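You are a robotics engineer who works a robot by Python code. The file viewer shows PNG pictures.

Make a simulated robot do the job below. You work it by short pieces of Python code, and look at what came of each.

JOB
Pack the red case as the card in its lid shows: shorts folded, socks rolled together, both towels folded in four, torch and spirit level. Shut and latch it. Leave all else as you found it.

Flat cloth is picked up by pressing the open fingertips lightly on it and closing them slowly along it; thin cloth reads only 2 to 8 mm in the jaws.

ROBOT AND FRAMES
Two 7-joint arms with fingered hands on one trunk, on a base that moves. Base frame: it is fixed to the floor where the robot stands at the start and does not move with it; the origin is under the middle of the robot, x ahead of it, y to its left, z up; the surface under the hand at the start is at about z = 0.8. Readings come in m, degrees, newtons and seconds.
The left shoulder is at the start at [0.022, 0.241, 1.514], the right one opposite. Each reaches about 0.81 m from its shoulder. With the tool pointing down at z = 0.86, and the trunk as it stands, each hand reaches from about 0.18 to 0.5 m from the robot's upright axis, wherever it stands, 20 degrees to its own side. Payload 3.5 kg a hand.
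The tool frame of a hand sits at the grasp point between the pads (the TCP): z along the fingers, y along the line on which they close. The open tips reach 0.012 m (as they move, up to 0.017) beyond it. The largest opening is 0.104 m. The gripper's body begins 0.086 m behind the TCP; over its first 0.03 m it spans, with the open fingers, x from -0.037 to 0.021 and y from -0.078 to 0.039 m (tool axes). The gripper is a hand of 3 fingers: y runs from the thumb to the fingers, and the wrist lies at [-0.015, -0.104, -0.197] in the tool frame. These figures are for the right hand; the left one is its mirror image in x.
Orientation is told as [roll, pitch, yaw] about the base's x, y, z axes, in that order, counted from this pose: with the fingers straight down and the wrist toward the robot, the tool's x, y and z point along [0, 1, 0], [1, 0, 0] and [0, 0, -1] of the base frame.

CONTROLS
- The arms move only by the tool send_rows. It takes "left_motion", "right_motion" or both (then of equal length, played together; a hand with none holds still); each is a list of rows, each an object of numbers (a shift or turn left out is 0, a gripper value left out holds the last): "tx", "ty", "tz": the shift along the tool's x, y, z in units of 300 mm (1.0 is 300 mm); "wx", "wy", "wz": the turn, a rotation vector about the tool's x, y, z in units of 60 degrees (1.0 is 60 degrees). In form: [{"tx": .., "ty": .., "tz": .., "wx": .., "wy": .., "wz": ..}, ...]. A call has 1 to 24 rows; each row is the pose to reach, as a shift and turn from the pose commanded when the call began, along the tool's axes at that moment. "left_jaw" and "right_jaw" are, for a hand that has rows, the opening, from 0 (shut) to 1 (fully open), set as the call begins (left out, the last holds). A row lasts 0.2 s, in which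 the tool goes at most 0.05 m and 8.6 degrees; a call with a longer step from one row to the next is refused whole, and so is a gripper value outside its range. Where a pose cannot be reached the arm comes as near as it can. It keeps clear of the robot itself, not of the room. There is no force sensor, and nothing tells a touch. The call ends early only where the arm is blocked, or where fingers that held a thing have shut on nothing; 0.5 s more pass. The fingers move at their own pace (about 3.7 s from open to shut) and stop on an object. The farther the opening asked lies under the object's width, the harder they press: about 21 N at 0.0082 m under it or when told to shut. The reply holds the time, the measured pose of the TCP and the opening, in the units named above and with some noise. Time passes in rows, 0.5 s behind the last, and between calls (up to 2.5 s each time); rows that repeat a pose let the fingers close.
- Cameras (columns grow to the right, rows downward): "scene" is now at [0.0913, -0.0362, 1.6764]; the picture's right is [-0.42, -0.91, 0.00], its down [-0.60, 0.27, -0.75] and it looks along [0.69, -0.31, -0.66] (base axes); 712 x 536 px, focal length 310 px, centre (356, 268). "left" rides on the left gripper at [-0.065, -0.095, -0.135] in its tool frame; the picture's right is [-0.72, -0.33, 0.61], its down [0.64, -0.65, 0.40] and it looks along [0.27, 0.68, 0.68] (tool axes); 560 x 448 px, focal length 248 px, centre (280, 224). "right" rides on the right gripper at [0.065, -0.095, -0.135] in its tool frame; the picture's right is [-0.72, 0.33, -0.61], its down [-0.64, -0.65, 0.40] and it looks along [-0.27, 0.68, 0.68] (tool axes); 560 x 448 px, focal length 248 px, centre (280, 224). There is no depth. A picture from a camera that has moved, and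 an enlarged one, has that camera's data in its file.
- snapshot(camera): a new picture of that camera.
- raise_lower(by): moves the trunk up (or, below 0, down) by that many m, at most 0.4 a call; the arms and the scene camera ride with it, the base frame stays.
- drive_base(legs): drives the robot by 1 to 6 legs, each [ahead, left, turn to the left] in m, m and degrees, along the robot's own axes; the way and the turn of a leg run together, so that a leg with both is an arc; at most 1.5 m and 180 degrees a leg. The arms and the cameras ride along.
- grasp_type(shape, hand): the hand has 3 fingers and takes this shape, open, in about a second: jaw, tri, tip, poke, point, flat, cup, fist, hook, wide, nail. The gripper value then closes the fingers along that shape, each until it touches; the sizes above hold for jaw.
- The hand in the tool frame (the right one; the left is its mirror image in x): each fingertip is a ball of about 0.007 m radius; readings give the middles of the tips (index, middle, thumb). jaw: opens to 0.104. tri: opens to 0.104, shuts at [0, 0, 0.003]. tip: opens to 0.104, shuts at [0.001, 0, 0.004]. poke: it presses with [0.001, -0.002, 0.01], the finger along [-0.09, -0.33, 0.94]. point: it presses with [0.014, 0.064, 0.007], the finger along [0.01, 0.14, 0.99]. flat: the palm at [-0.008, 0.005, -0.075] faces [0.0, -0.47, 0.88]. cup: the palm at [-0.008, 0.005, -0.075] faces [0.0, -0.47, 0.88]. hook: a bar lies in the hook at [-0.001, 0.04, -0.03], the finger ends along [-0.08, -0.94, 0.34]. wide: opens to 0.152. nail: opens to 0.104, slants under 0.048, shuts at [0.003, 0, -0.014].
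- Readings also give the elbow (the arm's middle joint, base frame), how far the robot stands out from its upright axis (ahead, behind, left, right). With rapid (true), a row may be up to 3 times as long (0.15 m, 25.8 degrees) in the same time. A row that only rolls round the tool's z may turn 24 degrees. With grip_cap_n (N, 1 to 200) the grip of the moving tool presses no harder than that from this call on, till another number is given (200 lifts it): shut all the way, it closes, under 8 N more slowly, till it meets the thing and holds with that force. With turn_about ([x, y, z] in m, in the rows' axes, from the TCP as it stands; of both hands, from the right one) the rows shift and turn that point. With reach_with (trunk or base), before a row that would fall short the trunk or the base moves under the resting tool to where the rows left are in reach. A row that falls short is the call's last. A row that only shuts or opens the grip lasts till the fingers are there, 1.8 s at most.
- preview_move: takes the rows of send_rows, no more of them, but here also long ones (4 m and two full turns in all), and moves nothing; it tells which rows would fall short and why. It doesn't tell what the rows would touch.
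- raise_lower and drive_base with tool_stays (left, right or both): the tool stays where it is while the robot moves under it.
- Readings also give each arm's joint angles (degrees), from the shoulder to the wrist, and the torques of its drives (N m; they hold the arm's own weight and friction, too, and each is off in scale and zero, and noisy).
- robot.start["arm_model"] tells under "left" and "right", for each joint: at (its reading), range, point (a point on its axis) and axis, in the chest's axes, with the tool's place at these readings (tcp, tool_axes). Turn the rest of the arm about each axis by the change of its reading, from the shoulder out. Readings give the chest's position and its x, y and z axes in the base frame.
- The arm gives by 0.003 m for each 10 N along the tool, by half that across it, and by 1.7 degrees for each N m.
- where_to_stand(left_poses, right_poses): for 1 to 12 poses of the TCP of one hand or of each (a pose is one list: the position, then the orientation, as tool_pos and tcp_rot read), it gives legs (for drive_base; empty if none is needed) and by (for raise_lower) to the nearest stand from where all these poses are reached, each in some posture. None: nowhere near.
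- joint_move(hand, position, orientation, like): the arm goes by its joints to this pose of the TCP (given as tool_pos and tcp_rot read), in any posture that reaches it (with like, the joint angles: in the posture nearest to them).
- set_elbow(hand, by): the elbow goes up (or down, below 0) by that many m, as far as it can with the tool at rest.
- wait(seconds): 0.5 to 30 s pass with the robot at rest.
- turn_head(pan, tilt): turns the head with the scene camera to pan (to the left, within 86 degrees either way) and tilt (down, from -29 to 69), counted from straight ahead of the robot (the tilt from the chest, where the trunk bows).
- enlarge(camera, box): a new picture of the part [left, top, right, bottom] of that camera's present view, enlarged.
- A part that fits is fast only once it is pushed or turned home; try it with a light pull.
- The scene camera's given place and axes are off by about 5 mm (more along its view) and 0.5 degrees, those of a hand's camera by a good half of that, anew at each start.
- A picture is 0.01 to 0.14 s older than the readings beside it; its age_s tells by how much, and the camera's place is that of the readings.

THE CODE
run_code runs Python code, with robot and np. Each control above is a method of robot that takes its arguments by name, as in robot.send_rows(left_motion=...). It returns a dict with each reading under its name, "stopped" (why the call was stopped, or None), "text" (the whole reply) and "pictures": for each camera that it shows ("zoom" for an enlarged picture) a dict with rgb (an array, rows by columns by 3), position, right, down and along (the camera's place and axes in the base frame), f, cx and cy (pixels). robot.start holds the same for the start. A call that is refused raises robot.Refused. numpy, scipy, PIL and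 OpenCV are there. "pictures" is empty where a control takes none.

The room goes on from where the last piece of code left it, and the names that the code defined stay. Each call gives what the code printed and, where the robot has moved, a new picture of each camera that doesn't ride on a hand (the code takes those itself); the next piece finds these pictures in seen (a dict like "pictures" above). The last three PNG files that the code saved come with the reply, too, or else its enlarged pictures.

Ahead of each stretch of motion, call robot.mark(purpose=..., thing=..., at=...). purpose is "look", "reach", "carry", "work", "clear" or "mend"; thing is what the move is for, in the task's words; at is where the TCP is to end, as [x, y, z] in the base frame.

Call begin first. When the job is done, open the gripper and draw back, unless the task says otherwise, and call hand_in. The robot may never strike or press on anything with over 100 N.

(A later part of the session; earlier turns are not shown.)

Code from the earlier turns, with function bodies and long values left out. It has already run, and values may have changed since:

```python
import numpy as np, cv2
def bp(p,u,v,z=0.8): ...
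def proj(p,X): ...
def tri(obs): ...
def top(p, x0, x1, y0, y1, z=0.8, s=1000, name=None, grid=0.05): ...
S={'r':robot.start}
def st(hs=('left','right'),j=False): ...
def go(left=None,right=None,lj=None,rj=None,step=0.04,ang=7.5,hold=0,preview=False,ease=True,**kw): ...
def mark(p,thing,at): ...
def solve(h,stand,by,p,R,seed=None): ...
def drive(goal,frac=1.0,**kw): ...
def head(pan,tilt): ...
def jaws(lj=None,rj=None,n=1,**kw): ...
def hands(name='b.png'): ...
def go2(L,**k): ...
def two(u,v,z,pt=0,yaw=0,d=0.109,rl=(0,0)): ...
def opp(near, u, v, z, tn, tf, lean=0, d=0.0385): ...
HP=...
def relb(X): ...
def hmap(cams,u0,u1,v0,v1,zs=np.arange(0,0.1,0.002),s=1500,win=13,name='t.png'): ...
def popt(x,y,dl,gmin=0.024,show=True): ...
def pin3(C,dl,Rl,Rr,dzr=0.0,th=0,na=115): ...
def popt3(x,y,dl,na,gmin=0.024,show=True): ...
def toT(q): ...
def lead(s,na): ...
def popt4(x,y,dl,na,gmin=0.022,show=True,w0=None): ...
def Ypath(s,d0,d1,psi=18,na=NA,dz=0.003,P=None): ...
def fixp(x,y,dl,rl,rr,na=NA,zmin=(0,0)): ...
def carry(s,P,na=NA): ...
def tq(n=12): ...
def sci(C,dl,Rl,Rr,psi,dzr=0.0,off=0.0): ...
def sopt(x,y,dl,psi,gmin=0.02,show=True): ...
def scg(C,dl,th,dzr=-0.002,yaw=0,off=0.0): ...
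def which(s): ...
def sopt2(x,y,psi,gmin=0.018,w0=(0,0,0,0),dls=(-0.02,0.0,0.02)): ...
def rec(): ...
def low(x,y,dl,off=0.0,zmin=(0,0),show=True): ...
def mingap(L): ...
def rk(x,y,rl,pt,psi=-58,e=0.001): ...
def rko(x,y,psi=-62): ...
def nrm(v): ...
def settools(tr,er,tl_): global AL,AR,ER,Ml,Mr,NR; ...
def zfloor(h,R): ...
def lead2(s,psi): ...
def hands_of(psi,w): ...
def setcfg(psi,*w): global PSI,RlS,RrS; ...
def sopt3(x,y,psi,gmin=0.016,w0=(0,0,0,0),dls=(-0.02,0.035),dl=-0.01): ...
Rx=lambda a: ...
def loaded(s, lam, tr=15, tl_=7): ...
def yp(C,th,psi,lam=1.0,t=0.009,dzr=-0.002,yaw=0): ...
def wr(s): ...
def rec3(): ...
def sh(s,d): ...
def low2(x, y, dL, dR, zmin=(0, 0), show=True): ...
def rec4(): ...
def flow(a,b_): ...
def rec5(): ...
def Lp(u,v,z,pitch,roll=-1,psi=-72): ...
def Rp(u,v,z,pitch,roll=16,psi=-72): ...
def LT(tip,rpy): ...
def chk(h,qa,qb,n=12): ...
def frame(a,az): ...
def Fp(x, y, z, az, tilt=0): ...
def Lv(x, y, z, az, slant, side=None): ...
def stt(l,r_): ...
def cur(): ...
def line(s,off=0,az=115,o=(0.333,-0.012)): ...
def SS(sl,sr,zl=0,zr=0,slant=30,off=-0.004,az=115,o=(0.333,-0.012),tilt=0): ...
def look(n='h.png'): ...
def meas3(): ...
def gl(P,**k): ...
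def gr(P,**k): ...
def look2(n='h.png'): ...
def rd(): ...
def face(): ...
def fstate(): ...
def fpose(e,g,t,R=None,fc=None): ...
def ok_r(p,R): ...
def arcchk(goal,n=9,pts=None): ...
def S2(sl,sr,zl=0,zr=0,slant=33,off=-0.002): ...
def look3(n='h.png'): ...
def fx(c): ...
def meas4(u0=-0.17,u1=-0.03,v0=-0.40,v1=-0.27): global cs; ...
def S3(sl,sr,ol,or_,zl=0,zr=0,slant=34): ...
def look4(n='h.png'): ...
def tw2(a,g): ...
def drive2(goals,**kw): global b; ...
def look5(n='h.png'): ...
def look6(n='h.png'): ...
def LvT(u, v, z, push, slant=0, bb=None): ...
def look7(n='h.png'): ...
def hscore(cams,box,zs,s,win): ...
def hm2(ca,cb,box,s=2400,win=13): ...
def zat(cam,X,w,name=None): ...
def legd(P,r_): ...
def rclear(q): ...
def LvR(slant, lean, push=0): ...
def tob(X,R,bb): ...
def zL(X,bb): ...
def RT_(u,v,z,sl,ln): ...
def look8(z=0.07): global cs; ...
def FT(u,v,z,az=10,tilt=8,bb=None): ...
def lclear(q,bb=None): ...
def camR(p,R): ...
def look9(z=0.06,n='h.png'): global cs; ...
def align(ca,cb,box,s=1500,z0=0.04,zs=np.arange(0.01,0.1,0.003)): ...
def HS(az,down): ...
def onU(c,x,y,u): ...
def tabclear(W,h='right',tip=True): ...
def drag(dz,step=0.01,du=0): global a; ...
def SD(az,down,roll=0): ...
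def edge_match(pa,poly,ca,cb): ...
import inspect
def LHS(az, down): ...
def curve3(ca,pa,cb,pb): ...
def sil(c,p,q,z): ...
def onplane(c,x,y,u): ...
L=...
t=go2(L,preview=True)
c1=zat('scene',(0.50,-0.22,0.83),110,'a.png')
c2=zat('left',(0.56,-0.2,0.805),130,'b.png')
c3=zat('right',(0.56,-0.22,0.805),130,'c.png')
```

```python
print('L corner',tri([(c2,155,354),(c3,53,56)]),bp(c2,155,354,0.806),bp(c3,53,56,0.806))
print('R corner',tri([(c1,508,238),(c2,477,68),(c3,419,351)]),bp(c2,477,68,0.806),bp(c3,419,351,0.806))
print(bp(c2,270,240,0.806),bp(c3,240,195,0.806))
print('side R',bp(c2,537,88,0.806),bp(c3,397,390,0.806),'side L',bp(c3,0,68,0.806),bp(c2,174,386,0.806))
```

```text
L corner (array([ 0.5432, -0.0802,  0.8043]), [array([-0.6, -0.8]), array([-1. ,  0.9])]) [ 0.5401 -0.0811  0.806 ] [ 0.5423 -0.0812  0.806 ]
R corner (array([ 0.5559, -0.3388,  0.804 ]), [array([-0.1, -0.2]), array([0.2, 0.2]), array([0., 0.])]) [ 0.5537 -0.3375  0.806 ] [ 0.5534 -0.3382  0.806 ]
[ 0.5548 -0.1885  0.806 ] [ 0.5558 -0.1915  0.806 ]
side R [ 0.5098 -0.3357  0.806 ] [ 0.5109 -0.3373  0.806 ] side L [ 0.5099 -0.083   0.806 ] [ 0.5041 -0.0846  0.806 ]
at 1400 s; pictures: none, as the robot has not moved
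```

```python
L=[(0.425,-0.218,0.917,-10,0.5,0.108),(0.462,-0.214,0.899,-9,1.2,0.109),(0.493,-0.211,0.873,-8,2,0.109),(0.515,-0.209,0.846,-7,2.5,0.109),(0.528,-0.209,0.823,-6,2.5,0.109)]
t=go2(L,preview=True);print(t)
assert 'every row' in t
mark('work','white towel',(0.533,-0.318,0.823))
go2(L,step=0.014)
st(j=True)
c1=zat('scene',(0.50,-0.21,0.81),90,'a.png')
c2=zat('left',(0.52,-0.13,0.81),170,'b.png')
c3=zat('right',(0.52,-0.29,0.81),170,'c.png')
```

```text
every row is in reach
left T [ 0.5233 -0.1004  0.8241] rpy [-0.  -6.2  2.4] err mm [ 0.1 -0.3  1.1] w 0.0
   q [69.0, 1.2, -60.6, 30.1, 24.6, -42.4, 41.5] tq [14.65, 1.66, 1.93, 2.39, -0.6, 0.07, -0.02] elbow [0.1432 0.001  1.08  ]
right T [ 0.5312 -0.3168  0.8236] rpy [ 0.2 -6.1  2.4] err mm [-1.6  1.1  0.6] w 0.0
   q [74.7, -6.1, -74.5, 12.6, 45.6, -32.4, 31.9] tq [19.43, 0.87, 1.04, 0.72, -0.3, 0.03, -0.13] elbow [ 0.1518 -0.4011  1.104 ]
t 1404.4 base [-0.1866 -0.227   0.7   ] chest z 1.2121
at 1404 s; pictures: scene, a.png, b.png, c.png
```

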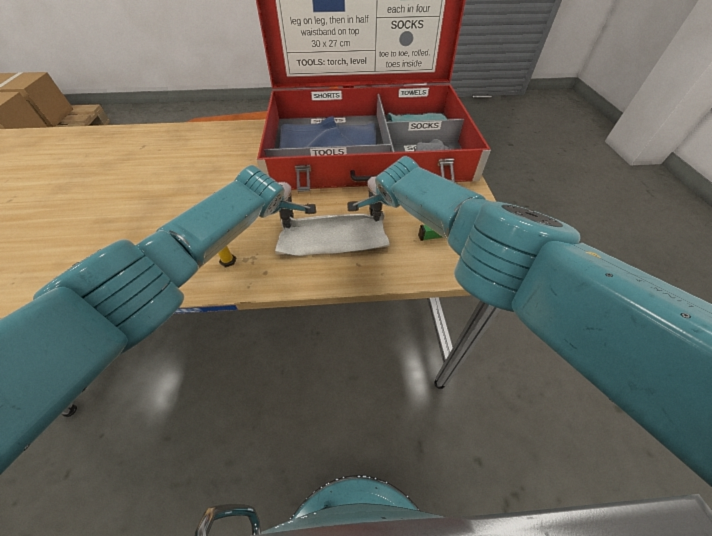

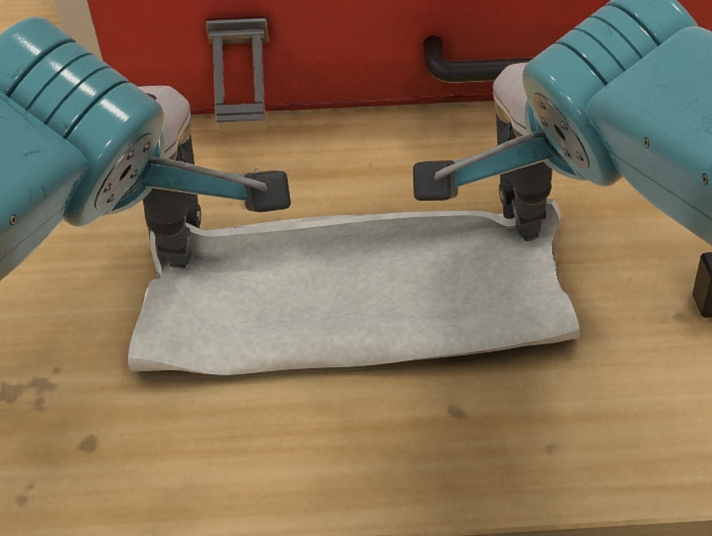

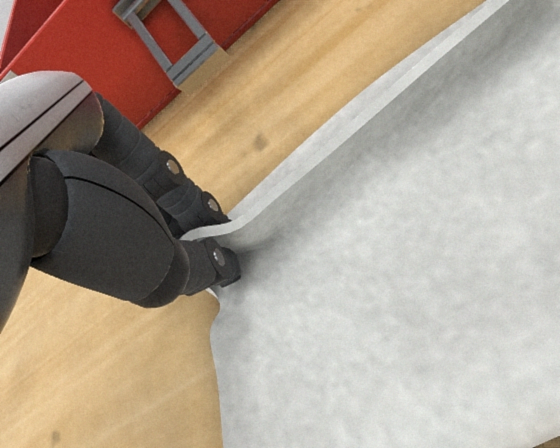

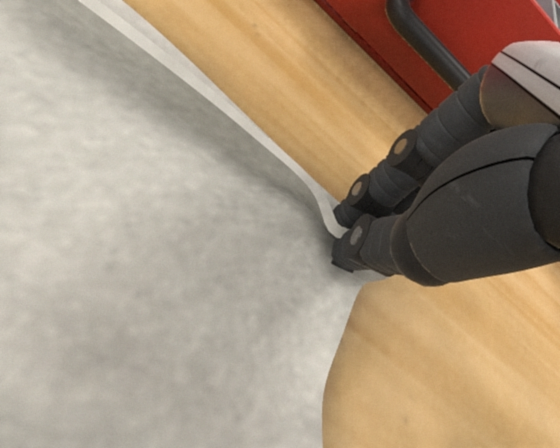

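```python
mark('clear','white towel',(0.52,-0.32,0.90))
L=[(0.539,-0.209,0.826,-11,2.5,0.109)]
t=go2(L,preview=True);print(t)
go2(L,lj=0.026,rj=0.026,step=0.0025,ease=False,hold=1)
L=[(0.541,-0.209,0.85,-12,2.5,0.110),(0.52,-0.209,0.90,-12,2.5,0.115)]
go2(L,step=0.025)
st(j=True)
c1=zat('scene',(0.49,-0.21,0.81),80,'a.png')
c2=zat('left',(0.49,-0.18,0.81),190,'b.png')
c3=zat('right',(0.49,-0.24,0.81),190,'c.png')
```

```text
every row is in reach
left T [ 0.5144 -0.0933  0.9002] rpy [ -0.2 -12.    2.6] err mm [-0.6  0.8  0.2] w 0.0273
   q [68.3, 14.4, -62.4, 60.8, 20.3, -56.8, 51.5] tq [14.88, -0.55, 4.28, 2.79, -0.29, 0.54, -0.02] elbow [0.1372 0.0707 1.078 ]
right T [ 0.5253 -0.3239  0.9006] rpy [  0.  -11.9   2.5] err mm [0.3 0.  0.6] w 0.0292
   q [82.2, 14.6, -90.6, 55.8, 37.6, -46.1, 61.9] tq [20.95, -1.19, 6.36, 0.79, -0.17, 0.29, -0.02] elbow [ 0.1652 -0.5091  1.133 ]
t 1407.5 base [-0.1866 -0.2271  0.7   ] chest z 1.212
at 1407 s; pictures: scene, a.png, b.png, c.png
```

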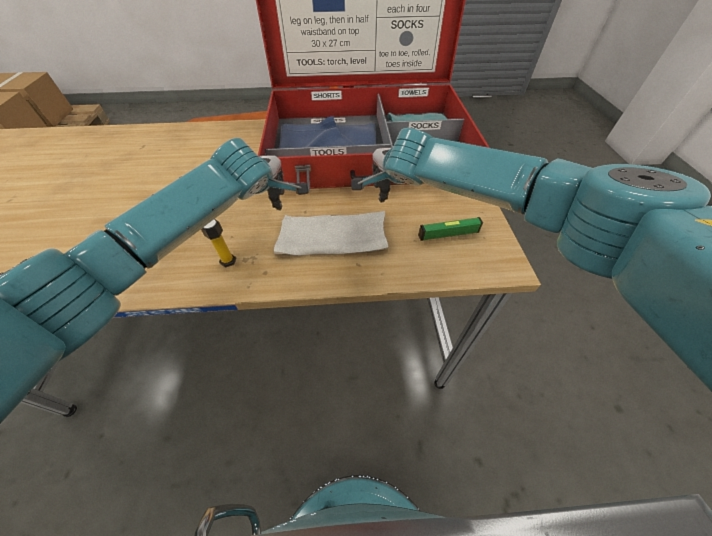

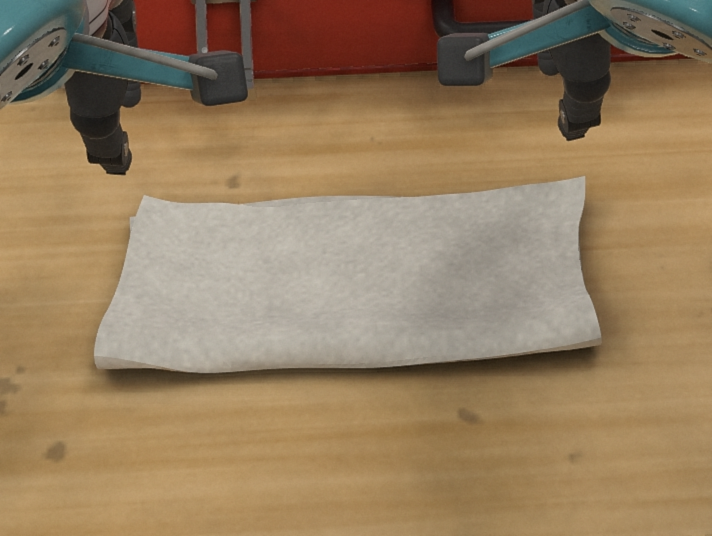

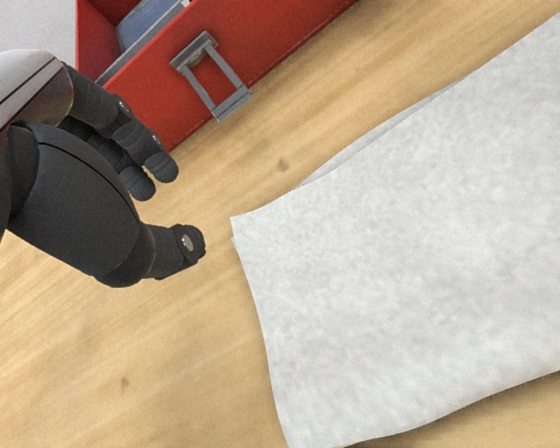

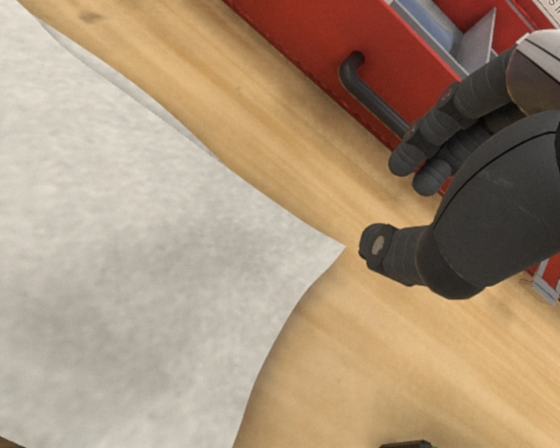

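```python
print('far L',tri([(c1,144,195),(c2,231,217)]))
print('far R',tri([(c1,585,176),(c3,346,246)]))
for p,z in [((95,360),0.815),((601,340),0.815),((350,360),0.815),((580,250),0.812),((120,285),0.812),((350,196),0.808)]:
    print(p,bp(c1,*p,z))
top(c1,0.38,0.62,-0.40,-0.03,z=0.812,name='a.png')
print(opp('right',0.49,-0.21,0.8148,-20,-13))
```

```text
far L (array([ 0.559 , -0.0894,  0.8097]), [array([0.4, 0.2]), array([-0.4,  0. ])])
far R (array([ 0.5521, -0.3425,  0.8159]), [array([ 0.7, -0.7]), array([-0.9,  0. ])])
(95, 360) [ 0.43  -0.075  0.815]
(601, 340) [ 0.4265 -0.3352  0.815 ]
(350, 360) [ 0.4214 -0.2053  0.815 ]
(580, 250) [ 0.4958 -0.3327  0.812 ]
(120, 285) [ 0.4858 -0.0823  0.812 ]
(350, 196) [ 0.5524 -0.2069  0.808 ]
((array([ 0.5285, -0.2115,  0.8148]), array([[ 0.9744,  0.    ,  0.225 ],
       [ 0.    , -1.    ,  0.    ],
       [ 0.225 ,  0.    , -0.9744]])), (array([ 0.4515, -0.2085,  0.8148]), array([[-0.9397,  0.    ,  0.342 ],
       [ 0.    ,  1.    ,  0.    ],
       [-0.342 ,  0.    , -0.9397]])))
at 1407 s; pictures: a.png
```

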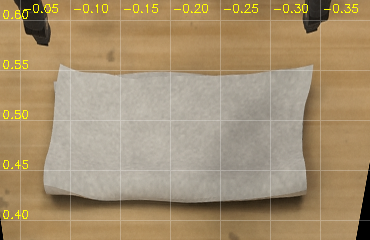

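```python
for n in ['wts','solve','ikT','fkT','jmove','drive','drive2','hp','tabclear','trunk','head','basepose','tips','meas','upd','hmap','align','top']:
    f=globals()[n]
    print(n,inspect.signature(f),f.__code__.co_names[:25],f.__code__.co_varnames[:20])
r=S['r']
print({k:r[k] for k in r if k not in('pictures','text')})
```

```text
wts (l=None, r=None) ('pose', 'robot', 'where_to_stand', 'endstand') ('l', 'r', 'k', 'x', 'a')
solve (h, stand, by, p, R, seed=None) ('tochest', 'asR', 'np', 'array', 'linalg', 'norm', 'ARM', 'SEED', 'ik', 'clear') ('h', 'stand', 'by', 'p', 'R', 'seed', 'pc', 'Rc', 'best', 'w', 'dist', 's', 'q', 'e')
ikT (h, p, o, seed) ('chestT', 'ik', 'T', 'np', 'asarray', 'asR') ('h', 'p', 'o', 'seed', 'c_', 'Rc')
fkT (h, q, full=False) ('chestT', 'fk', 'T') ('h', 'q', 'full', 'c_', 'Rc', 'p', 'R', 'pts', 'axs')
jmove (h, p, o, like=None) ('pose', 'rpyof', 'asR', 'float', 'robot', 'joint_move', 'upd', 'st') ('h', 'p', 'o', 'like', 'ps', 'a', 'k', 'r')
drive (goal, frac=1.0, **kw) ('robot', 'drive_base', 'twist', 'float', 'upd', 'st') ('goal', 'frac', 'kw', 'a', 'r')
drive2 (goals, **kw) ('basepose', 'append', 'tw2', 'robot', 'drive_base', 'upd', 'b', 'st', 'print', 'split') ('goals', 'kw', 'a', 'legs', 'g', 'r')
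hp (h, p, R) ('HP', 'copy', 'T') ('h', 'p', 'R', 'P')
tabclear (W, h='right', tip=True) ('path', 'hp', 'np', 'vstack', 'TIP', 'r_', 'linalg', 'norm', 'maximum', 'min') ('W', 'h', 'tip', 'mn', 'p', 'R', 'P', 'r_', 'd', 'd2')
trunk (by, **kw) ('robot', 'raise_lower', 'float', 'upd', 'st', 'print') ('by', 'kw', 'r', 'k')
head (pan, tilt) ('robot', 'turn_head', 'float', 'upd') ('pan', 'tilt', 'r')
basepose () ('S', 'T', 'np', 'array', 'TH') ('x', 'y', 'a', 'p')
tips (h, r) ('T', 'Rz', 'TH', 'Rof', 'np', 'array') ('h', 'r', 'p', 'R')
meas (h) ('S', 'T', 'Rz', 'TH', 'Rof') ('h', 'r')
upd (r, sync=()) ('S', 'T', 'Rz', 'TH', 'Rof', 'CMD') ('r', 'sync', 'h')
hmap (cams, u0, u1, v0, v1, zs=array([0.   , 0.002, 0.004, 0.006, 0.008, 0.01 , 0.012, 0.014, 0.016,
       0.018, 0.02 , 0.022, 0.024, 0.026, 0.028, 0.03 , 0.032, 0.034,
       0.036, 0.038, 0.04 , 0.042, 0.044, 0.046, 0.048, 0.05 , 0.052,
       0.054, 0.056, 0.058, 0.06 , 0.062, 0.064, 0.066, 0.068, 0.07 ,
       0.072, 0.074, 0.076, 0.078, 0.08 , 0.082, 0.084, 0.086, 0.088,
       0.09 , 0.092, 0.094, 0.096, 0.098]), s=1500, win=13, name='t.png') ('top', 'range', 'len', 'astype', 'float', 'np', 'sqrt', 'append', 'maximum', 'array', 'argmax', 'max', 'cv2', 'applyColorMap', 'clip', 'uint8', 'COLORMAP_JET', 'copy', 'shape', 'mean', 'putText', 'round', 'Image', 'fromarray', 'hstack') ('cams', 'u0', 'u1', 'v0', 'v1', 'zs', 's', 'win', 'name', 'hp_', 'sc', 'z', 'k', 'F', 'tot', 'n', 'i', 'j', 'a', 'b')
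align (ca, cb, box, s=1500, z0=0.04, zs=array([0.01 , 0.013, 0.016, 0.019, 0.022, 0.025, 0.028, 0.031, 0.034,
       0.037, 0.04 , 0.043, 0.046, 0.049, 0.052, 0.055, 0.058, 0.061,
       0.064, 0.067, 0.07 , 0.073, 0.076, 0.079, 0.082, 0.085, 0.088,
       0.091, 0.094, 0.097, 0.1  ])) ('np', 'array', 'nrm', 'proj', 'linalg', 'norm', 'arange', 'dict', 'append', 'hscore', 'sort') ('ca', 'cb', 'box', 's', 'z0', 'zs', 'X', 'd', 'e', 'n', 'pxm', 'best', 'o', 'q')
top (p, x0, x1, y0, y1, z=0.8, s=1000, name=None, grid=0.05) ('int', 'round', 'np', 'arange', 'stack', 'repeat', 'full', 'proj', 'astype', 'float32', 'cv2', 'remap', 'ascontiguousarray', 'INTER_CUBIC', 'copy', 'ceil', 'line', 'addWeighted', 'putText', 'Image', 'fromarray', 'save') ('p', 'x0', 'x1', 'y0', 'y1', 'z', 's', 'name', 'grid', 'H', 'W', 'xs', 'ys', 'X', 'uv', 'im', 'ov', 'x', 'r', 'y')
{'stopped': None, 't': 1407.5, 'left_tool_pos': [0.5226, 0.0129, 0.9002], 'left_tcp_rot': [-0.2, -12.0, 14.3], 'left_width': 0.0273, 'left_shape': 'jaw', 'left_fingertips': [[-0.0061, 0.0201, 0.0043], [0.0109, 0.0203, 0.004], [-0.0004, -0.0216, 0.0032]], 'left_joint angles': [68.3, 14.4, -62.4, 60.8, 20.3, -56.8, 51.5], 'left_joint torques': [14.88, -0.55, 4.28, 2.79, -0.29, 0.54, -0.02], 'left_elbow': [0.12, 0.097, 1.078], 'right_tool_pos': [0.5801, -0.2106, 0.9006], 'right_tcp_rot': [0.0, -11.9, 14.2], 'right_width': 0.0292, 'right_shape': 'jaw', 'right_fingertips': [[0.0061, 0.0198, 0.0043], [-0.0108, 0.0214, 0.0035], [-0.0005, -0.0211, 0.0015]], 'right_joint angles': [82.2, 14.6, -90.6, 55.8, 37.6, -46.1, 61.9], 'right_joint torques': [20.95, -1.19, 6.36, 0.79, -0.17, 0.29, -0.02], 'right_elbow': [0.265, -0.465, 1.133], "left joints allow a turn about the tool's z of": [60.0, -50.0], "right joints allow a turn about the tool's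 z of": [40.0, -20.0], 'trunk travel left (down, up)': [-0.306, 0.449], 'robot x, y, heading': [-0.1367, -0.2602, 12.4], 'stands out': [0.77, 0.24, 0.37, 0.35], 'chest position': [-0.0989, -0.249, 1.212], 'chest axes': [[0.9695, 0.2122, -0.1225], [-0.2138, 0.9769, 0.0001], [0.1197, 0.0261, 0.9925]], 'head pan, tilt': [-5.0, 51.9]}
at 1407 s; pictures: none, as the robot has not moved
```

```python
np.set_printoptions(precision=3,suppress=True,linewidth=160)
for stand in [(0.158,-0.292,41),(0.17,-0.30,30),(-0.03,-0.25,15)]:
    print(stand)
    for p,o in [((0.487,-0.198,0.8148),[0,0,90]),((0.487,-0.198,0.98),[0,0,90]),((0.7,-0.4,1.08),[0,-20,40]),((1.035,-0.5,1.06),[0,-30,0]),((1.03,-0.5,0.96),[0,-22,0]),((0.925,-0.5,0.85),[0,-10,0])]:
        print('  ',p,solve('right',stand,0.0,np.array(p),o))
print(HP.shape, HP)
```

```text
(0.158, -0.292, 41)
   (0.487, -0.198, 0.8148) (array([  1.674,   0.163,  -2.227,  48.678,  51.848, -34.129, -86.75 ]), np.float64(0.5527577454272034))
   (0.487, -0.198, 0.98) (array([-13.682,  -7.86 ,   5.641, 102.535,  26.249, -68.544, -63.097]), np.float64(0.4085827754308335))
   (0.7, -0.4, 1.08) (array([-11.943,  -2.33 ,  46.52 , 109.206,  49.973, -59.263, -52.902]), np.float64(0.3836267431344515))
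   (1.035, -0.5, 1.06) (None, np.float64(0.6162718417389521))
   (1.03, -0.5, 0.96) (None, np.float64(0.6704707136132387))
   (0.925, -0.5, 0.85) (None, np.float64(0.6701816495798232))
(0.17, -0.3, 30)
   (0.487, -0.198, 0.8148) (array([ 11.86 ,  -5.347,  -7.693,  33.816,  51.377, -32.369, -93.288]), np.float64(0.5721591128585293))
   (0.487, -0.198, 0.98) (array([ -5.829,   0.883, -14.465,  95.131,  27.805, -64.157, -52.418]), np.float64(0.43447072361214084))
   (0.7, -0.4, 1.08) (array([ -5.079,  -3.461,  34.009, 106.122,  42.573, -59.925, -52.463]), np.float64(0.3953051071181324))
   (1.035, -0.5, 1.06) (None, np.float64(0.633436661130235))
   (1.03, -0.5, 0.96) (None, np.float64(0.6867298987197072))
   (0.925, -0.5, 0.85) (None, np.float64(0.6840423517205666))
(-0.03, -0.25, 15)
   (0.487, -0.198, 0.8148) (None, np.float64(0.6955174401989226))
   (0.487, -0.198, 0.98) (None, np.float64(0.587488952125791))
   (0.7, -0.4, 1.08) (None, np.float64(0.6025624986639723))
   (1.035, -0.5, 1.06) (None, np.float64(0.8617664695615875))
   (1.03, -0.5, 0.96) (None, np.float64(0.9054409661630317))
   (0.925, -0.5, 0.85) (None, np.float64(0.8829541955785566))
(13, 4) [[ 0.006  0.018  0.003  0.008]
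 [-0.011  0.018  0.004  0.008]
 [ 0.008  0.042 -0.04   0.012]
 [-0.014  0.042 -0.04   0.012]
 [ 0.008  0.032 -0.08   0.015]
 [-0.014  0.032 -0.08   0.015]
 [ 0.    -0.02   0.002  0.008]
 [ 0.    -0.045 -0.03   0.012]
 [ 0.    -0.045 -0.07   0.018]
 [-0.005  0.    -0.1    0.03 ]
 [-0.008 -0.045 -0.125  0.037]
 [-0.015 -0.104 -0.197  0.058]
 [ 0.065 -0.095 -0.135  0.022]]
at 1407 s; pictures: none, as the robot has not moved
```

```python
print(robot.start['chest position'])
by=1.212-robot.start['chest position'][2]
print(solve('right',(-0.1866,-0.227,0.7),by,np.array((0.5253,-0.3239,0.9006)),[0,-11.9,2.5]))
for stand in [(0.158,-0.292,41),(0.17,-0.30,30),(-0.03,-0.25,15)]:
    print(stand)
    for p,o in [((0.487,-0.198,0.8148),[0,0,90]),((0.487,-0.198,0.98),[0,0,90]),((0.7,-0.4,1.08),[0,-20,40]),((1.035,-0.5,1.06),[0,-30,0]),((1.03,-0.5,0.96),[0,-22,0]),((0.925,-0.5,0.85),[0,-10,0])]:
        print('  ',p,solve('right',stand,by,np.array(p),o))
```

```text
[0.0017, 0.0, 1.514]
(array([ 53.55 , -15.189,   2.279,  57.268, -16.71 , -55.58 ,   5.505]), np.float64(0.5372943449897105))
(0.158, -0.292, 41)
   (0.487, -0.198, 0.8148) (array([-12.095,   4.807,  -4.057, 135.329,  27.356, -87.014, -37.057]), np.float64(0.27478598579613595))
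   (0.487, -0.198, 0.98) (None, np.float64(0.19350833377483673))
   (0.7, -0.4, 1.08) (None, np.float64(0.23695059612242408))
   (1.035, -0.5, 1.06) (array([ 50.523,  29.862,  46.08 ,  76.62 ,   4.44 , -61.258, -19.468]), np.float64(0.4914758462812823))
   (1.03, -0.5, 0.96) (array([ 45.441,  28.765,  47.872,  67.597,   4.606, -56.006, -19.158]), np.float64(0.5146684661590784))
   (0.925, -0.5, 0.85) (array([ 28.776,  17.549,  53.737,  83.866,   5.482, -65.384, -17.758]), np.float64(0.4706796149332784))
(0.17, -0.3, 30)
   (0.487, -0.198, 0.8148) (array([ -3.162,   1.518, -16.69 , 127.861,  23.103, -89.41 , -37.971]), np.float64(0.3076115968835417))
   (0.487, -0.198, 0.98) (None, np.float64(0.23782983788331094))
   (0.7, -0.4, 1.08) (None, np.float64(0.243066338987659))
   (1.035, -0.5, 1.06) (array([ 57.546,  19.536,  32.66 ,  71.769,  -0.832, -57.341, -14.282]), np.float64(0.504480334188352))
   (1.03, -0.5, 0.96) (array([ 53.535,  19.361,  34.214,  62.049,  -0.991, -52.109, -13.822]), np.float64(0.5275711493604179))
   (0.925, -0.5, 0.85) (array([ 35.627,  10.806,  38.896,  80.015,  -0.333, -62.782, -13.326]), np.float64(0.48200998232161335))
(-0.03, -0.25, 15)
   (0.487, -0.198, 0.8148) (array([ 34.624,  -3.   ,  -6.234,  79.491,  34.185, -91.319, -62.269]), np.float64(0.4834221154759581))
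   (0.487, -0.198, 0.98) (array([  50.665,    7.27 ,  -17.57 ,   92.726,   52.158, -104.345,  -36.713]), np.float64(0.4423065441315672))
   (0.7, -0.4, 1.08) (array([ 63.086,  10.815,  20.903,  75.832,  28.574, -89.956, -38.614]), np.float64(0.49368671980027706))
   (1.035, -0.5, 1.06) (None, np.float64(0.7560772564794376))
   (1.03, -0.5, 0.96) (None, np.float64(0.7760166417247408))
   (0.925, -0.5, 0.85) (None, np.float64(0.7212836345584293))
at 1407 s; pictures: none, as the robot has not moved
```

```python
stand1=(-0.02,-0.24,20)
for p,o in [((0.47,-0.21,0.89),[0,-10,50]),((0.487,-0.198,0.8148),[0,0,90]),((0.487,-0.198,0.98),[0,0,90])]:
    print('  ',p,solve('right',stand1,by,np.array(p),o,seed=S['r']['right_joint angles']))
WL=[(np.array([0.45,-0.06,0.99]),[0,-20,-5]),(np.array([0.32,0.02,1.04]),[0,-30,-20])]
WR=[(np.array([0.50,-0.28,0.90]),[0,-11,25]),(np.array([0.47,-0.21,0.89]),[0,-10,50])]
print(go(left=WL,right=WR,preview=True))
print(robot.start['arm_model']['right'].keys() if isinstance(robot.start['arm_model']['right'],dict) else robot.start['arm_model']['right'])
print([j['range'] for j in robot.start['arm_model']['right']['joints']] if 'joints' in robot.start['arm_model']['right'] else '')
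```

```text
(0.47, -0.21, 0.89) (array([ 77.339,  54.025, -97.328, 122.381,  25.556, -46.814,  62.788]), np.float64(0.3308967816795813))
   (0.487, -0.198, 0.8148) (array([  87.141,   39.7  , -114.179,   89.689,  104.086,  -25.634,  -33.529]), np.float64(0.45240741449708627))
   (0.487, -0.198, 0.98) (array([ 97.68 ,  48.076, -97.098, 102.593, 101.496, -48.196, -20.809]), np.float64(0.40817962460453344))
every row is in reach
dict_keys(['at', 'range', 'point', 'axis', 'slides', 'tcp', 'tool_axes'])
at 1407 s; pictures: scene
```

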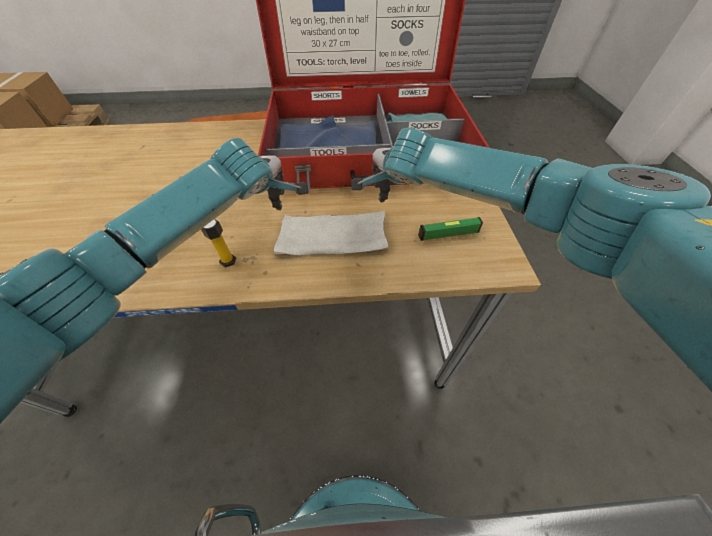

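```python
mark('reach','white towel',(0.487,-0.198,0.815))
go(left=WL,right=WR,rj=0.044,step=0.035,ang=7)
drive(stand1,tool_stays='right')
head(-15,60)
st(j=True)
c1=zat('scene',(0.49,-0.21,0.81),100,'a.png')
```

```text
left T [0.383 0.159 1.04 ] rpy [  0.1 -29.7  -1.5] err mm [0. 0. 0.] w 0.0271
right T [ 0.473 -0.216  0.891] rpy [  0.1 -10.2  49.5] err mm [0. 0. 0.] w 0.0445
t 1414.4 base [-0.022 -0.241 19.1  ] chest z 1.2107
left T [0.383 0.159 1.04 ] rpy [  0.1 -29.7  -1.5] err mm [ 0.4 -0.1 -0.1] w 0.0271
   q [51.4, 73.7, -50.1, 131.0, 31.0, -41.6, 52.8] tq [7.23, 6.06, 5.48, 1.2, -0.36, 0.54, 0.04] elbow [-0.053  0.308  1.145]
right T [ 0.473 -0.215  0.891] rpy [  0.1 -10.2  49.5] err mm [ 0.5  0.1 -0.2] w 0.0445
   q [70.7, 55.0, -88.6, 121.8, 28.3, -47.5, 56.0] tq [12.37, 2.53, 7.3, 2.71, -0.24, 0.29, 0.02] elbow [ 0.358 -0.602  1.121]
t 1415.6 base [-0.021 -0.241 19.1  ] chest z 1.2106
at 1416 s; pictures: scene, a.png
```

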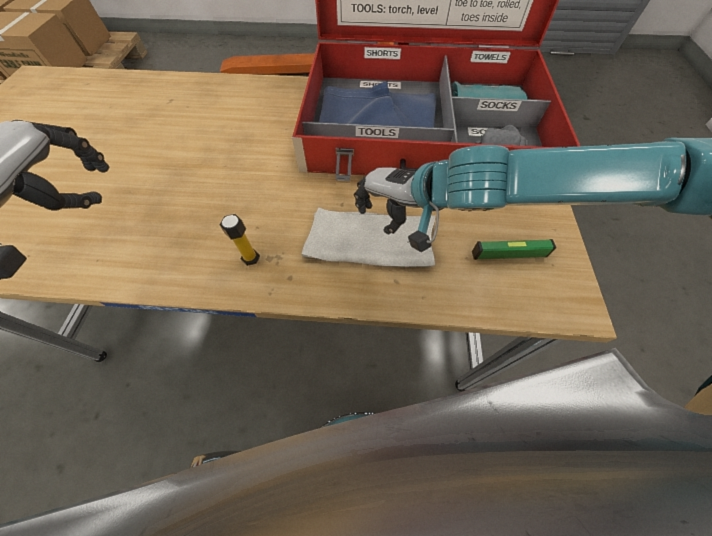

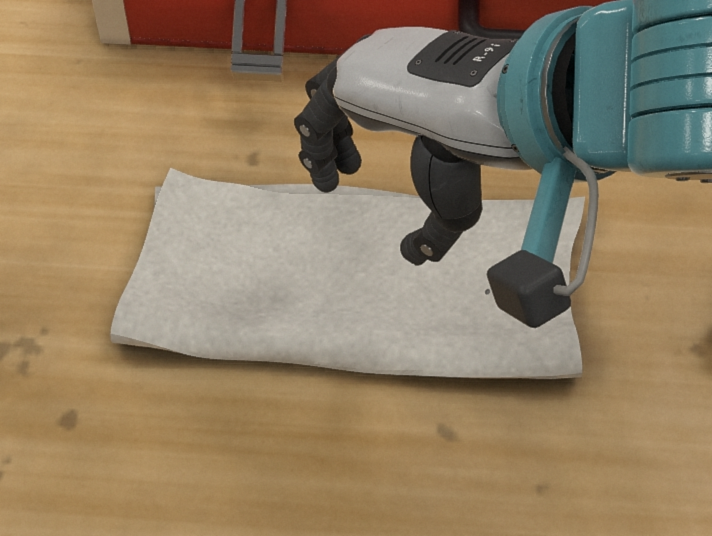

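```python
for p,z in [((170,168),0.810),((156,188),0.805),((584,198),0.816),((111,337),0.815),((581,374),0.815),((340,360),0.815),((310,185),0.806),((145,250),0.812)]:
    print(p,np.round(bp(c1,*p,z),4).tolist())
c3=zat('right',(0.487,-0.205,0.81),220,'c.png')
top(c1,0.38,0.62,-0.40,-0.03,z=0.812,name='a.png',s=1800)
```

```text
(170, 168) [0.5582, -0.089, 0.81]
(156, 188) [0.5458, -0.0816, 0.805]
(584, 198) [0.55, -0.3417, 0.816]
(111, 337) [0.4297, -0.0751, 0.815]
(581, 374) [0.4271, -0.3351, 0.815]
(340, 360) [0.4252, -0.2034, 0.815]
(310, 185) [0.5551, -0.1763, 0.806]
(145, 250) [0.4931, -0.0839, 0.812]
at 1416 s; pictures: c.png, a.png
```

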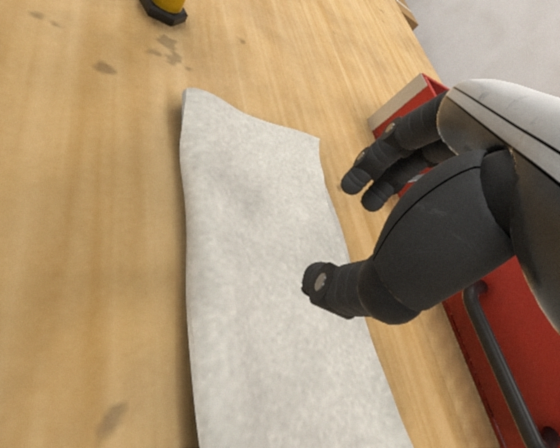

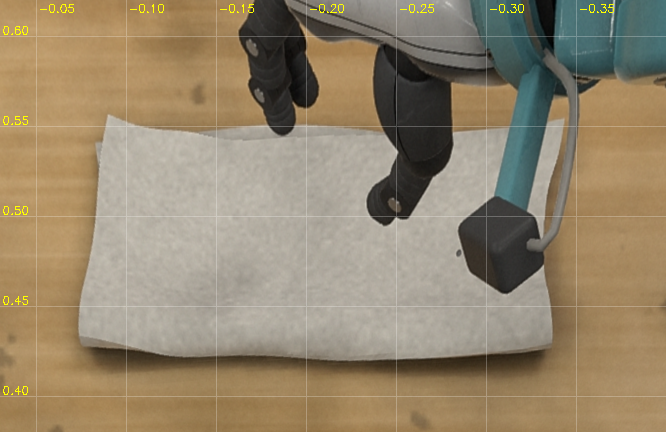

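```python
P0=np.array([0.486,-0.201,0.8148]);O=[0,0,88.5]
W=[(P0+[-0.002,-0.002,0.04],[0,-2,80]),(P0+[0,0,0.018],O)]
t=go(right=W+[(P0,O)],preview=True);print(t);assert 'every row' in t
go(right=W,step=0.02,ang=7)
go(right=[(P0,O)],step=0.007)
st(('right',))
jaws(rj=0.0,n=2,grip_cap_n=20)
st(('right',),j=True)
c1=zat('scene',(0.49,-0.21,0.81),90,'a.png')
c3=zat('right',(0.487,-0.205,0.81),200,'c.png')
```

```text
every row is in reach
right T [ 0.487 -0.2    0.817] rpy [ 0.  -0.2 88.3] err mm [0.7 0.6 2.3] w 0.0445
t 1418.6 base [-0.021 -0.241 19.1  ] chest z 1.2102
right T [ 0.487 -0.2    0.818] rpy [-0.1 -0.1 88.2] err mm [1.2 1.1 2.9] w 0.0027
   q [82.0, 41.6, -105.2, 90.3, 96.4, -30.6, -29.4] tq [12.77, 1.77, 4.69, 0.83, 0.07, -0.04, -0.06] elbow [ 0.396 -0.535  1.137]
t 1421.7 base [-0.021 -0.241 19.1  ] chest z 1.2102
at 1422 s; pictures: scene, a.png, c.png
```

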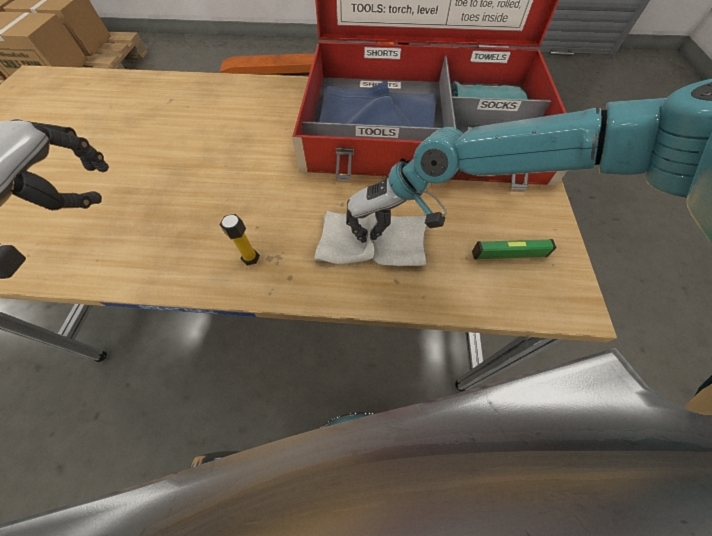

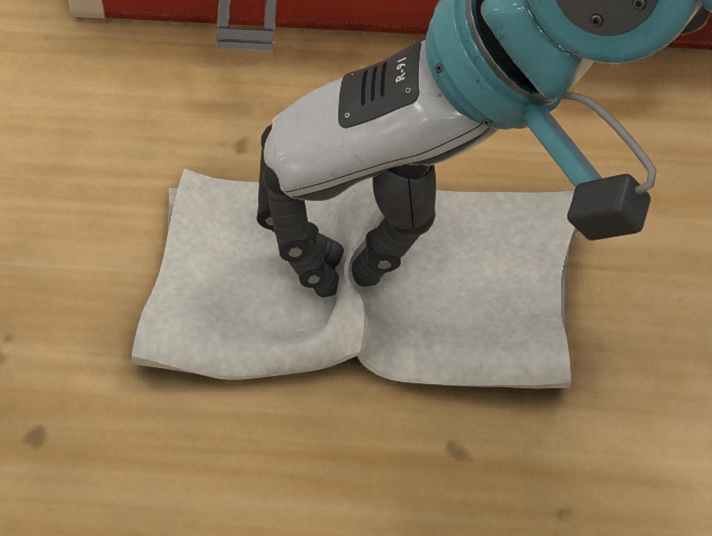

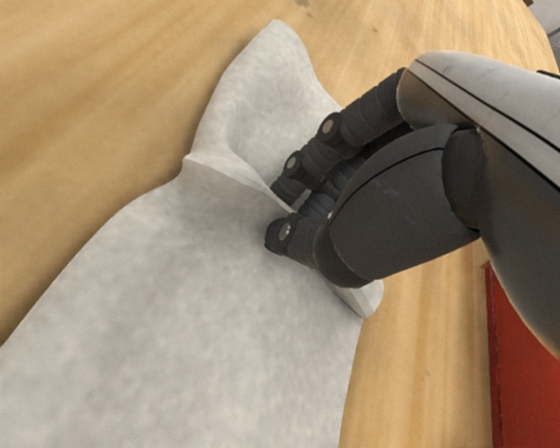

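```python
mark('work','white towel',(0.486,-0.201,0.975))
go(right=[(P0+[0,0,0.05],O),(P0+[0,0,0.16],O)],step=0.014)
st(('right',),j=True)
c1=zat('scene',(0.486,-0.2,0.9),90,'a.png')
c2=zat('left',(0.486,-0.2,0.9),70,'b.png')
c3=zat('right',(0.486,-0.2,0.9),200,'c.png')
```

```text
right T [ 0.486 -0.201  0.975] rpy [ 0.   0.  88.3] err mm [ 0.4 -0.3  0.1] w 0.0
   q [99.3, 47.9, -99.8, 102.7, 101.7, -46.3, -19.9] tq [15.13, -0.81, 8.43, 0.13, 0.24, 0.38, -0.01] elbow [ 0.394 -0.563  1.212]
t 1425.1 base [-0.021 -0.241 19.1  ] chest z 1.2109
at 1426 s; pictures: scene, a.png, b.png, c.png
```

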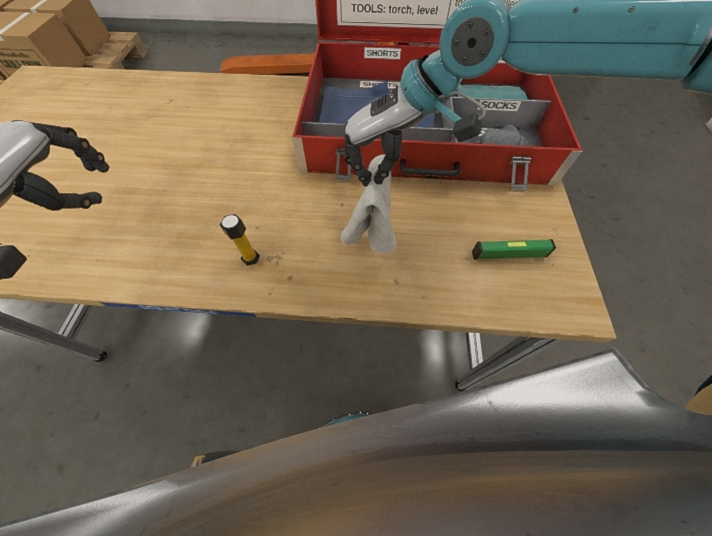

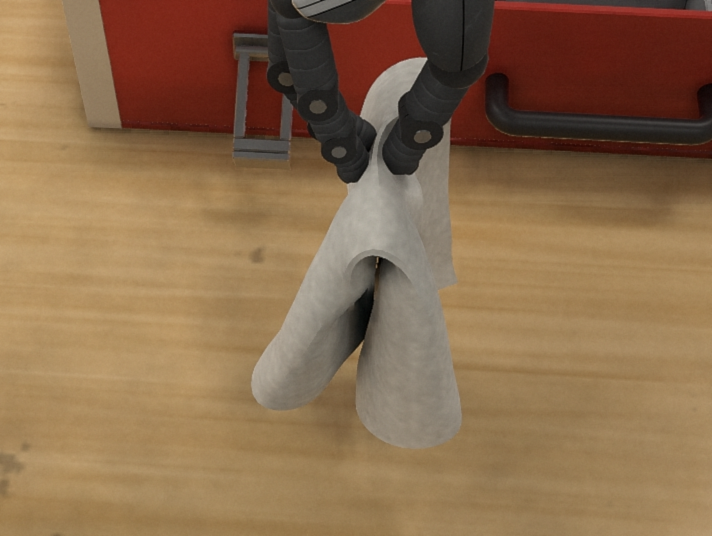

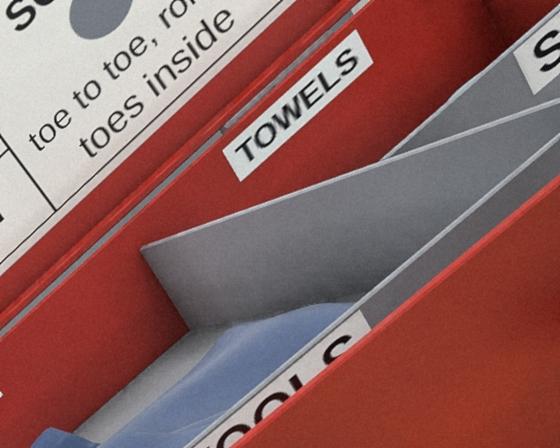

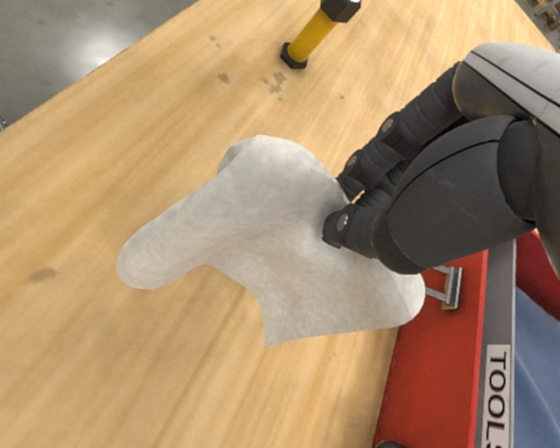

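```python
c1=zat('scene',(0.486,-0.2,0.91),62,'a.png')
c3=zat('right',(0.486,-0.2,0.92),130,'c.png')
hands('b.png')
r=rd();print(S['r']['right_width'],S['r']['right_fingertips'])
```

```text
1425.1 L [1.17, -0.34, 0.52, 0.03] R [0.13, 0.24, 0.38, -0.01] mid [0.0109, 0.0203, 0.004] w 0.0
0.0 [[0.0061, 0.0054, 0.0041], [-0.0106, 0.0053, 0.0047], [-0.001, -0.0116, 0.0035]]
at 1427 s; pictures: a.png, c.png, b.png
```

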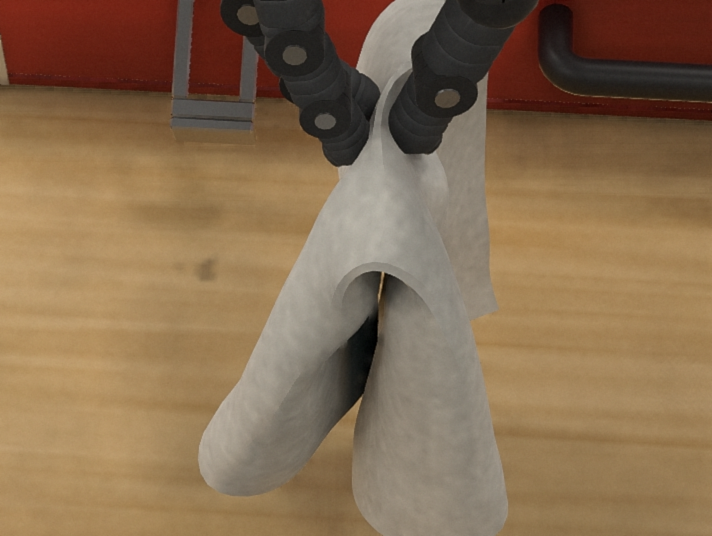

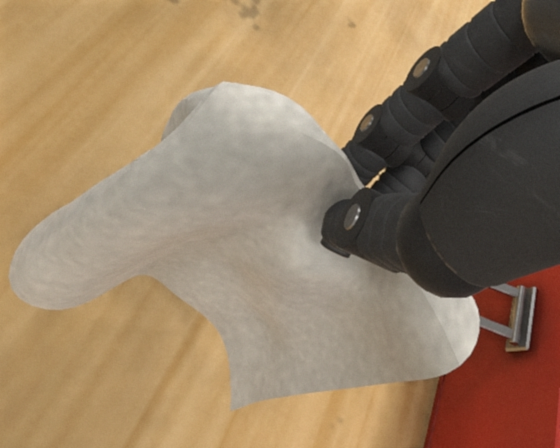

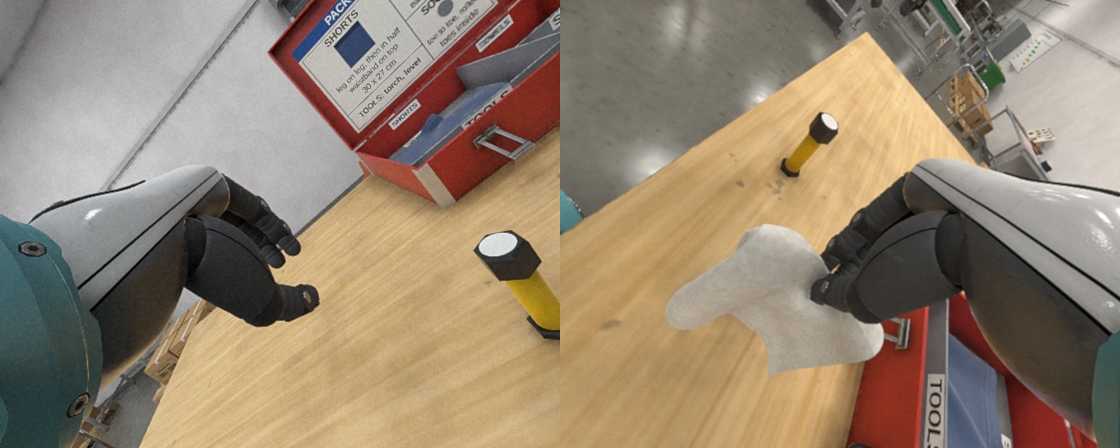

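```python
print('far corner',tri([(c1,497,312),(c3,233,408)]))
print('crease near',tri([(c1,378,264),(c3,225,82)]))
c1b=zat('scene',(0.486,-0.2,0.89),75,'a.png')
```

```text
far corner (array([ 0.53 , -0.247,  0.844]), [array([-4.6, -3.7]), array([-4.4,  3.3])])
crease near (array([ 0.432, -0.205,  0.977]), [array([-6.2, -8. ]), array([-9.7,  3. ])])
at 1427 s; pictures: a.png
```

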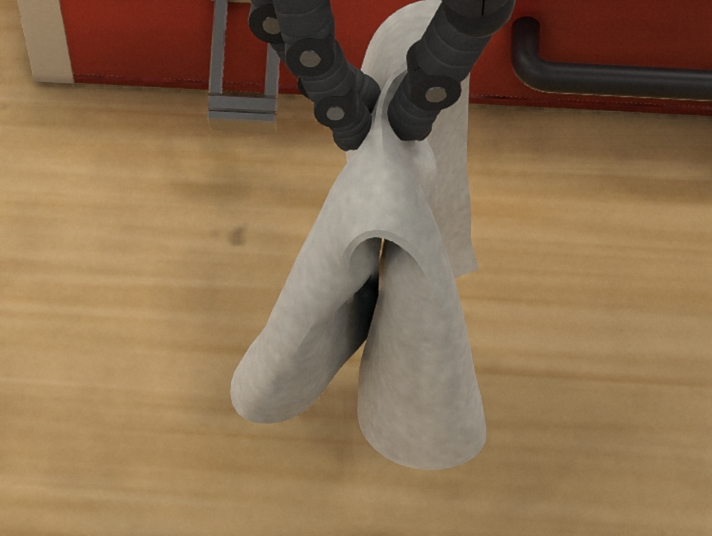

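```python
W=[(np.array([0.50,-0.24,1.04]),[0,-4,72]),(np.array([0.55,-0.33,1.07]),[0,-12,38]),(np.array([0.62,-0.42,1.07]),[0,-20,5])]
t=go(right=W,preview=True);print(t);assert 'every row' in t
mark('carry','white towel',(0.925,-0.50,0.85))
go(right=W,step=0.02,ang=4.5)
st(('right',),j=True)
c1=zat('scene',(0.62,-0.42,1.0),90,'a.png')
c3=zat('right',(0.63,-0.42,1.0),160,'c.png')
```

```text
every row is in reach
right T [ 0.621 -0.42   1.069] rpy [ -0.3 -20.2   5.1] err mm [ 0.8 -0.4 -0.6] w 0.0
   q [109.0, 76.6, -101.5, 120.0, 39.3, -62.3, 71.7] tq [10.4, -2.2, 8.65, -0.15, -0.46, 0.24, 0.01] elbow [ 0.301 -0.682  1.223]
t 1431.6 base [-0.021 -0.241 19.1  ] chest z 1.2112
at 1432 s; pictures: scene, a.png, c.png
```

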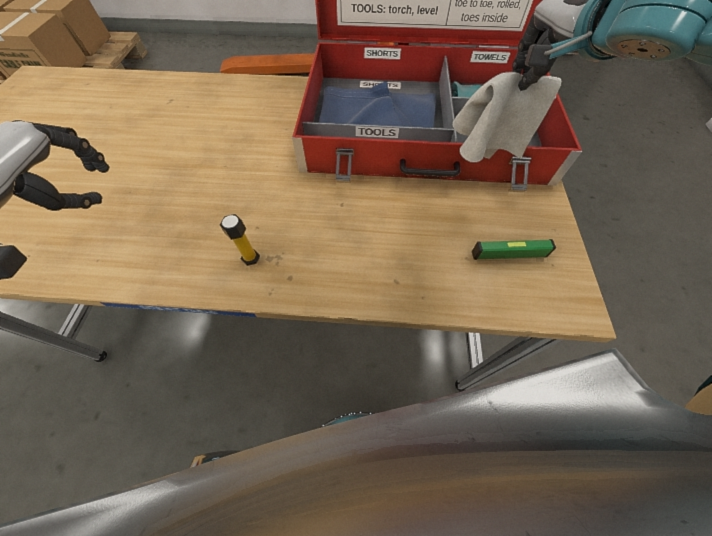

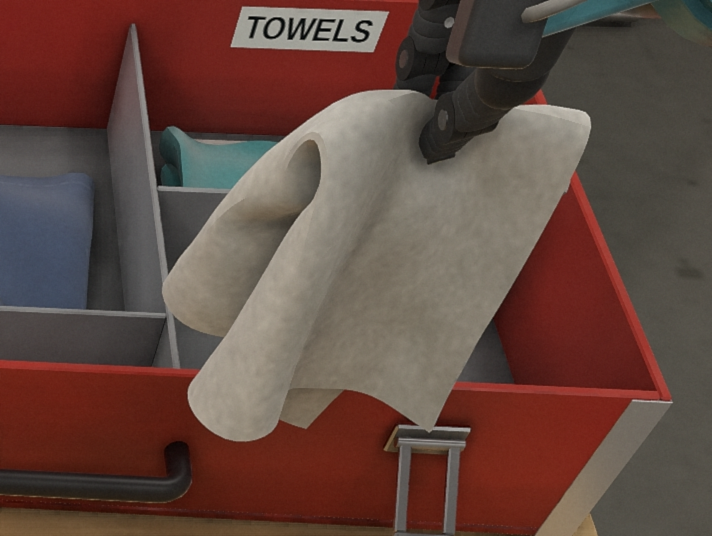

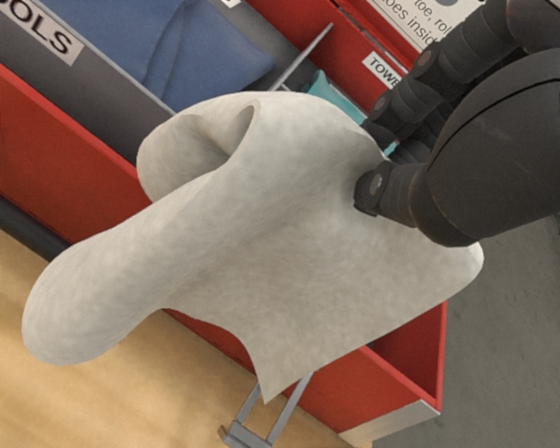

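```python
print('outer',tri([(c1,430,432),(c3,264,404)]))
print('tube',tri([(c1,235,441),(c3,55,365)]))
print('crease L',tri([(c1,312,133),(c3,254,100)]))
print('crease R',tri([(c1,588,118),(c3,482,255)]))
for z in (0.90,0.91,0.92,0.93,0.94,0.95):
    X=bp(c1,305,428,z);print(X,proj(c3,X))
c1b=zat('scene',(0.62,-0.42,0.96),45,'a.png')
```

```text
outer (array([ 0.601, -0.477,  0.933]), [array([-0.7,  0. ]), array([0.5, 0.4])])
tube (array([ 0.567, -0.383,  0.948]), [array([9.1, 3.7]), array([ -5. , -11.2])])
crease L (array([ 0.597, -0.372,  1.07 ]), [array([-0.4, -1.1]), array([-0.3,  1.4])])
crease R (array([ 0.626, -0.484,  1.064]), [array([ 0.6, -0.6]), array([-0.6,  0.2])])
[ 0.639 -0.436  0.9  ] [205.717 310.146]
[ 0.626 -0.431  0.91 ] [195.435 318.08 ]
[ 0.614 -0.426  0.92 ] [183.656 327.168]
[ 0.602 -0.421  0.93 ] [170.028 337.682]
[ 0.59  -0.415  0.94 ] [154.08  349.988]
[ 0.578 -0.41   0.95 ] [135.162 364.585]
at 1433 s; pictures: a.png
```

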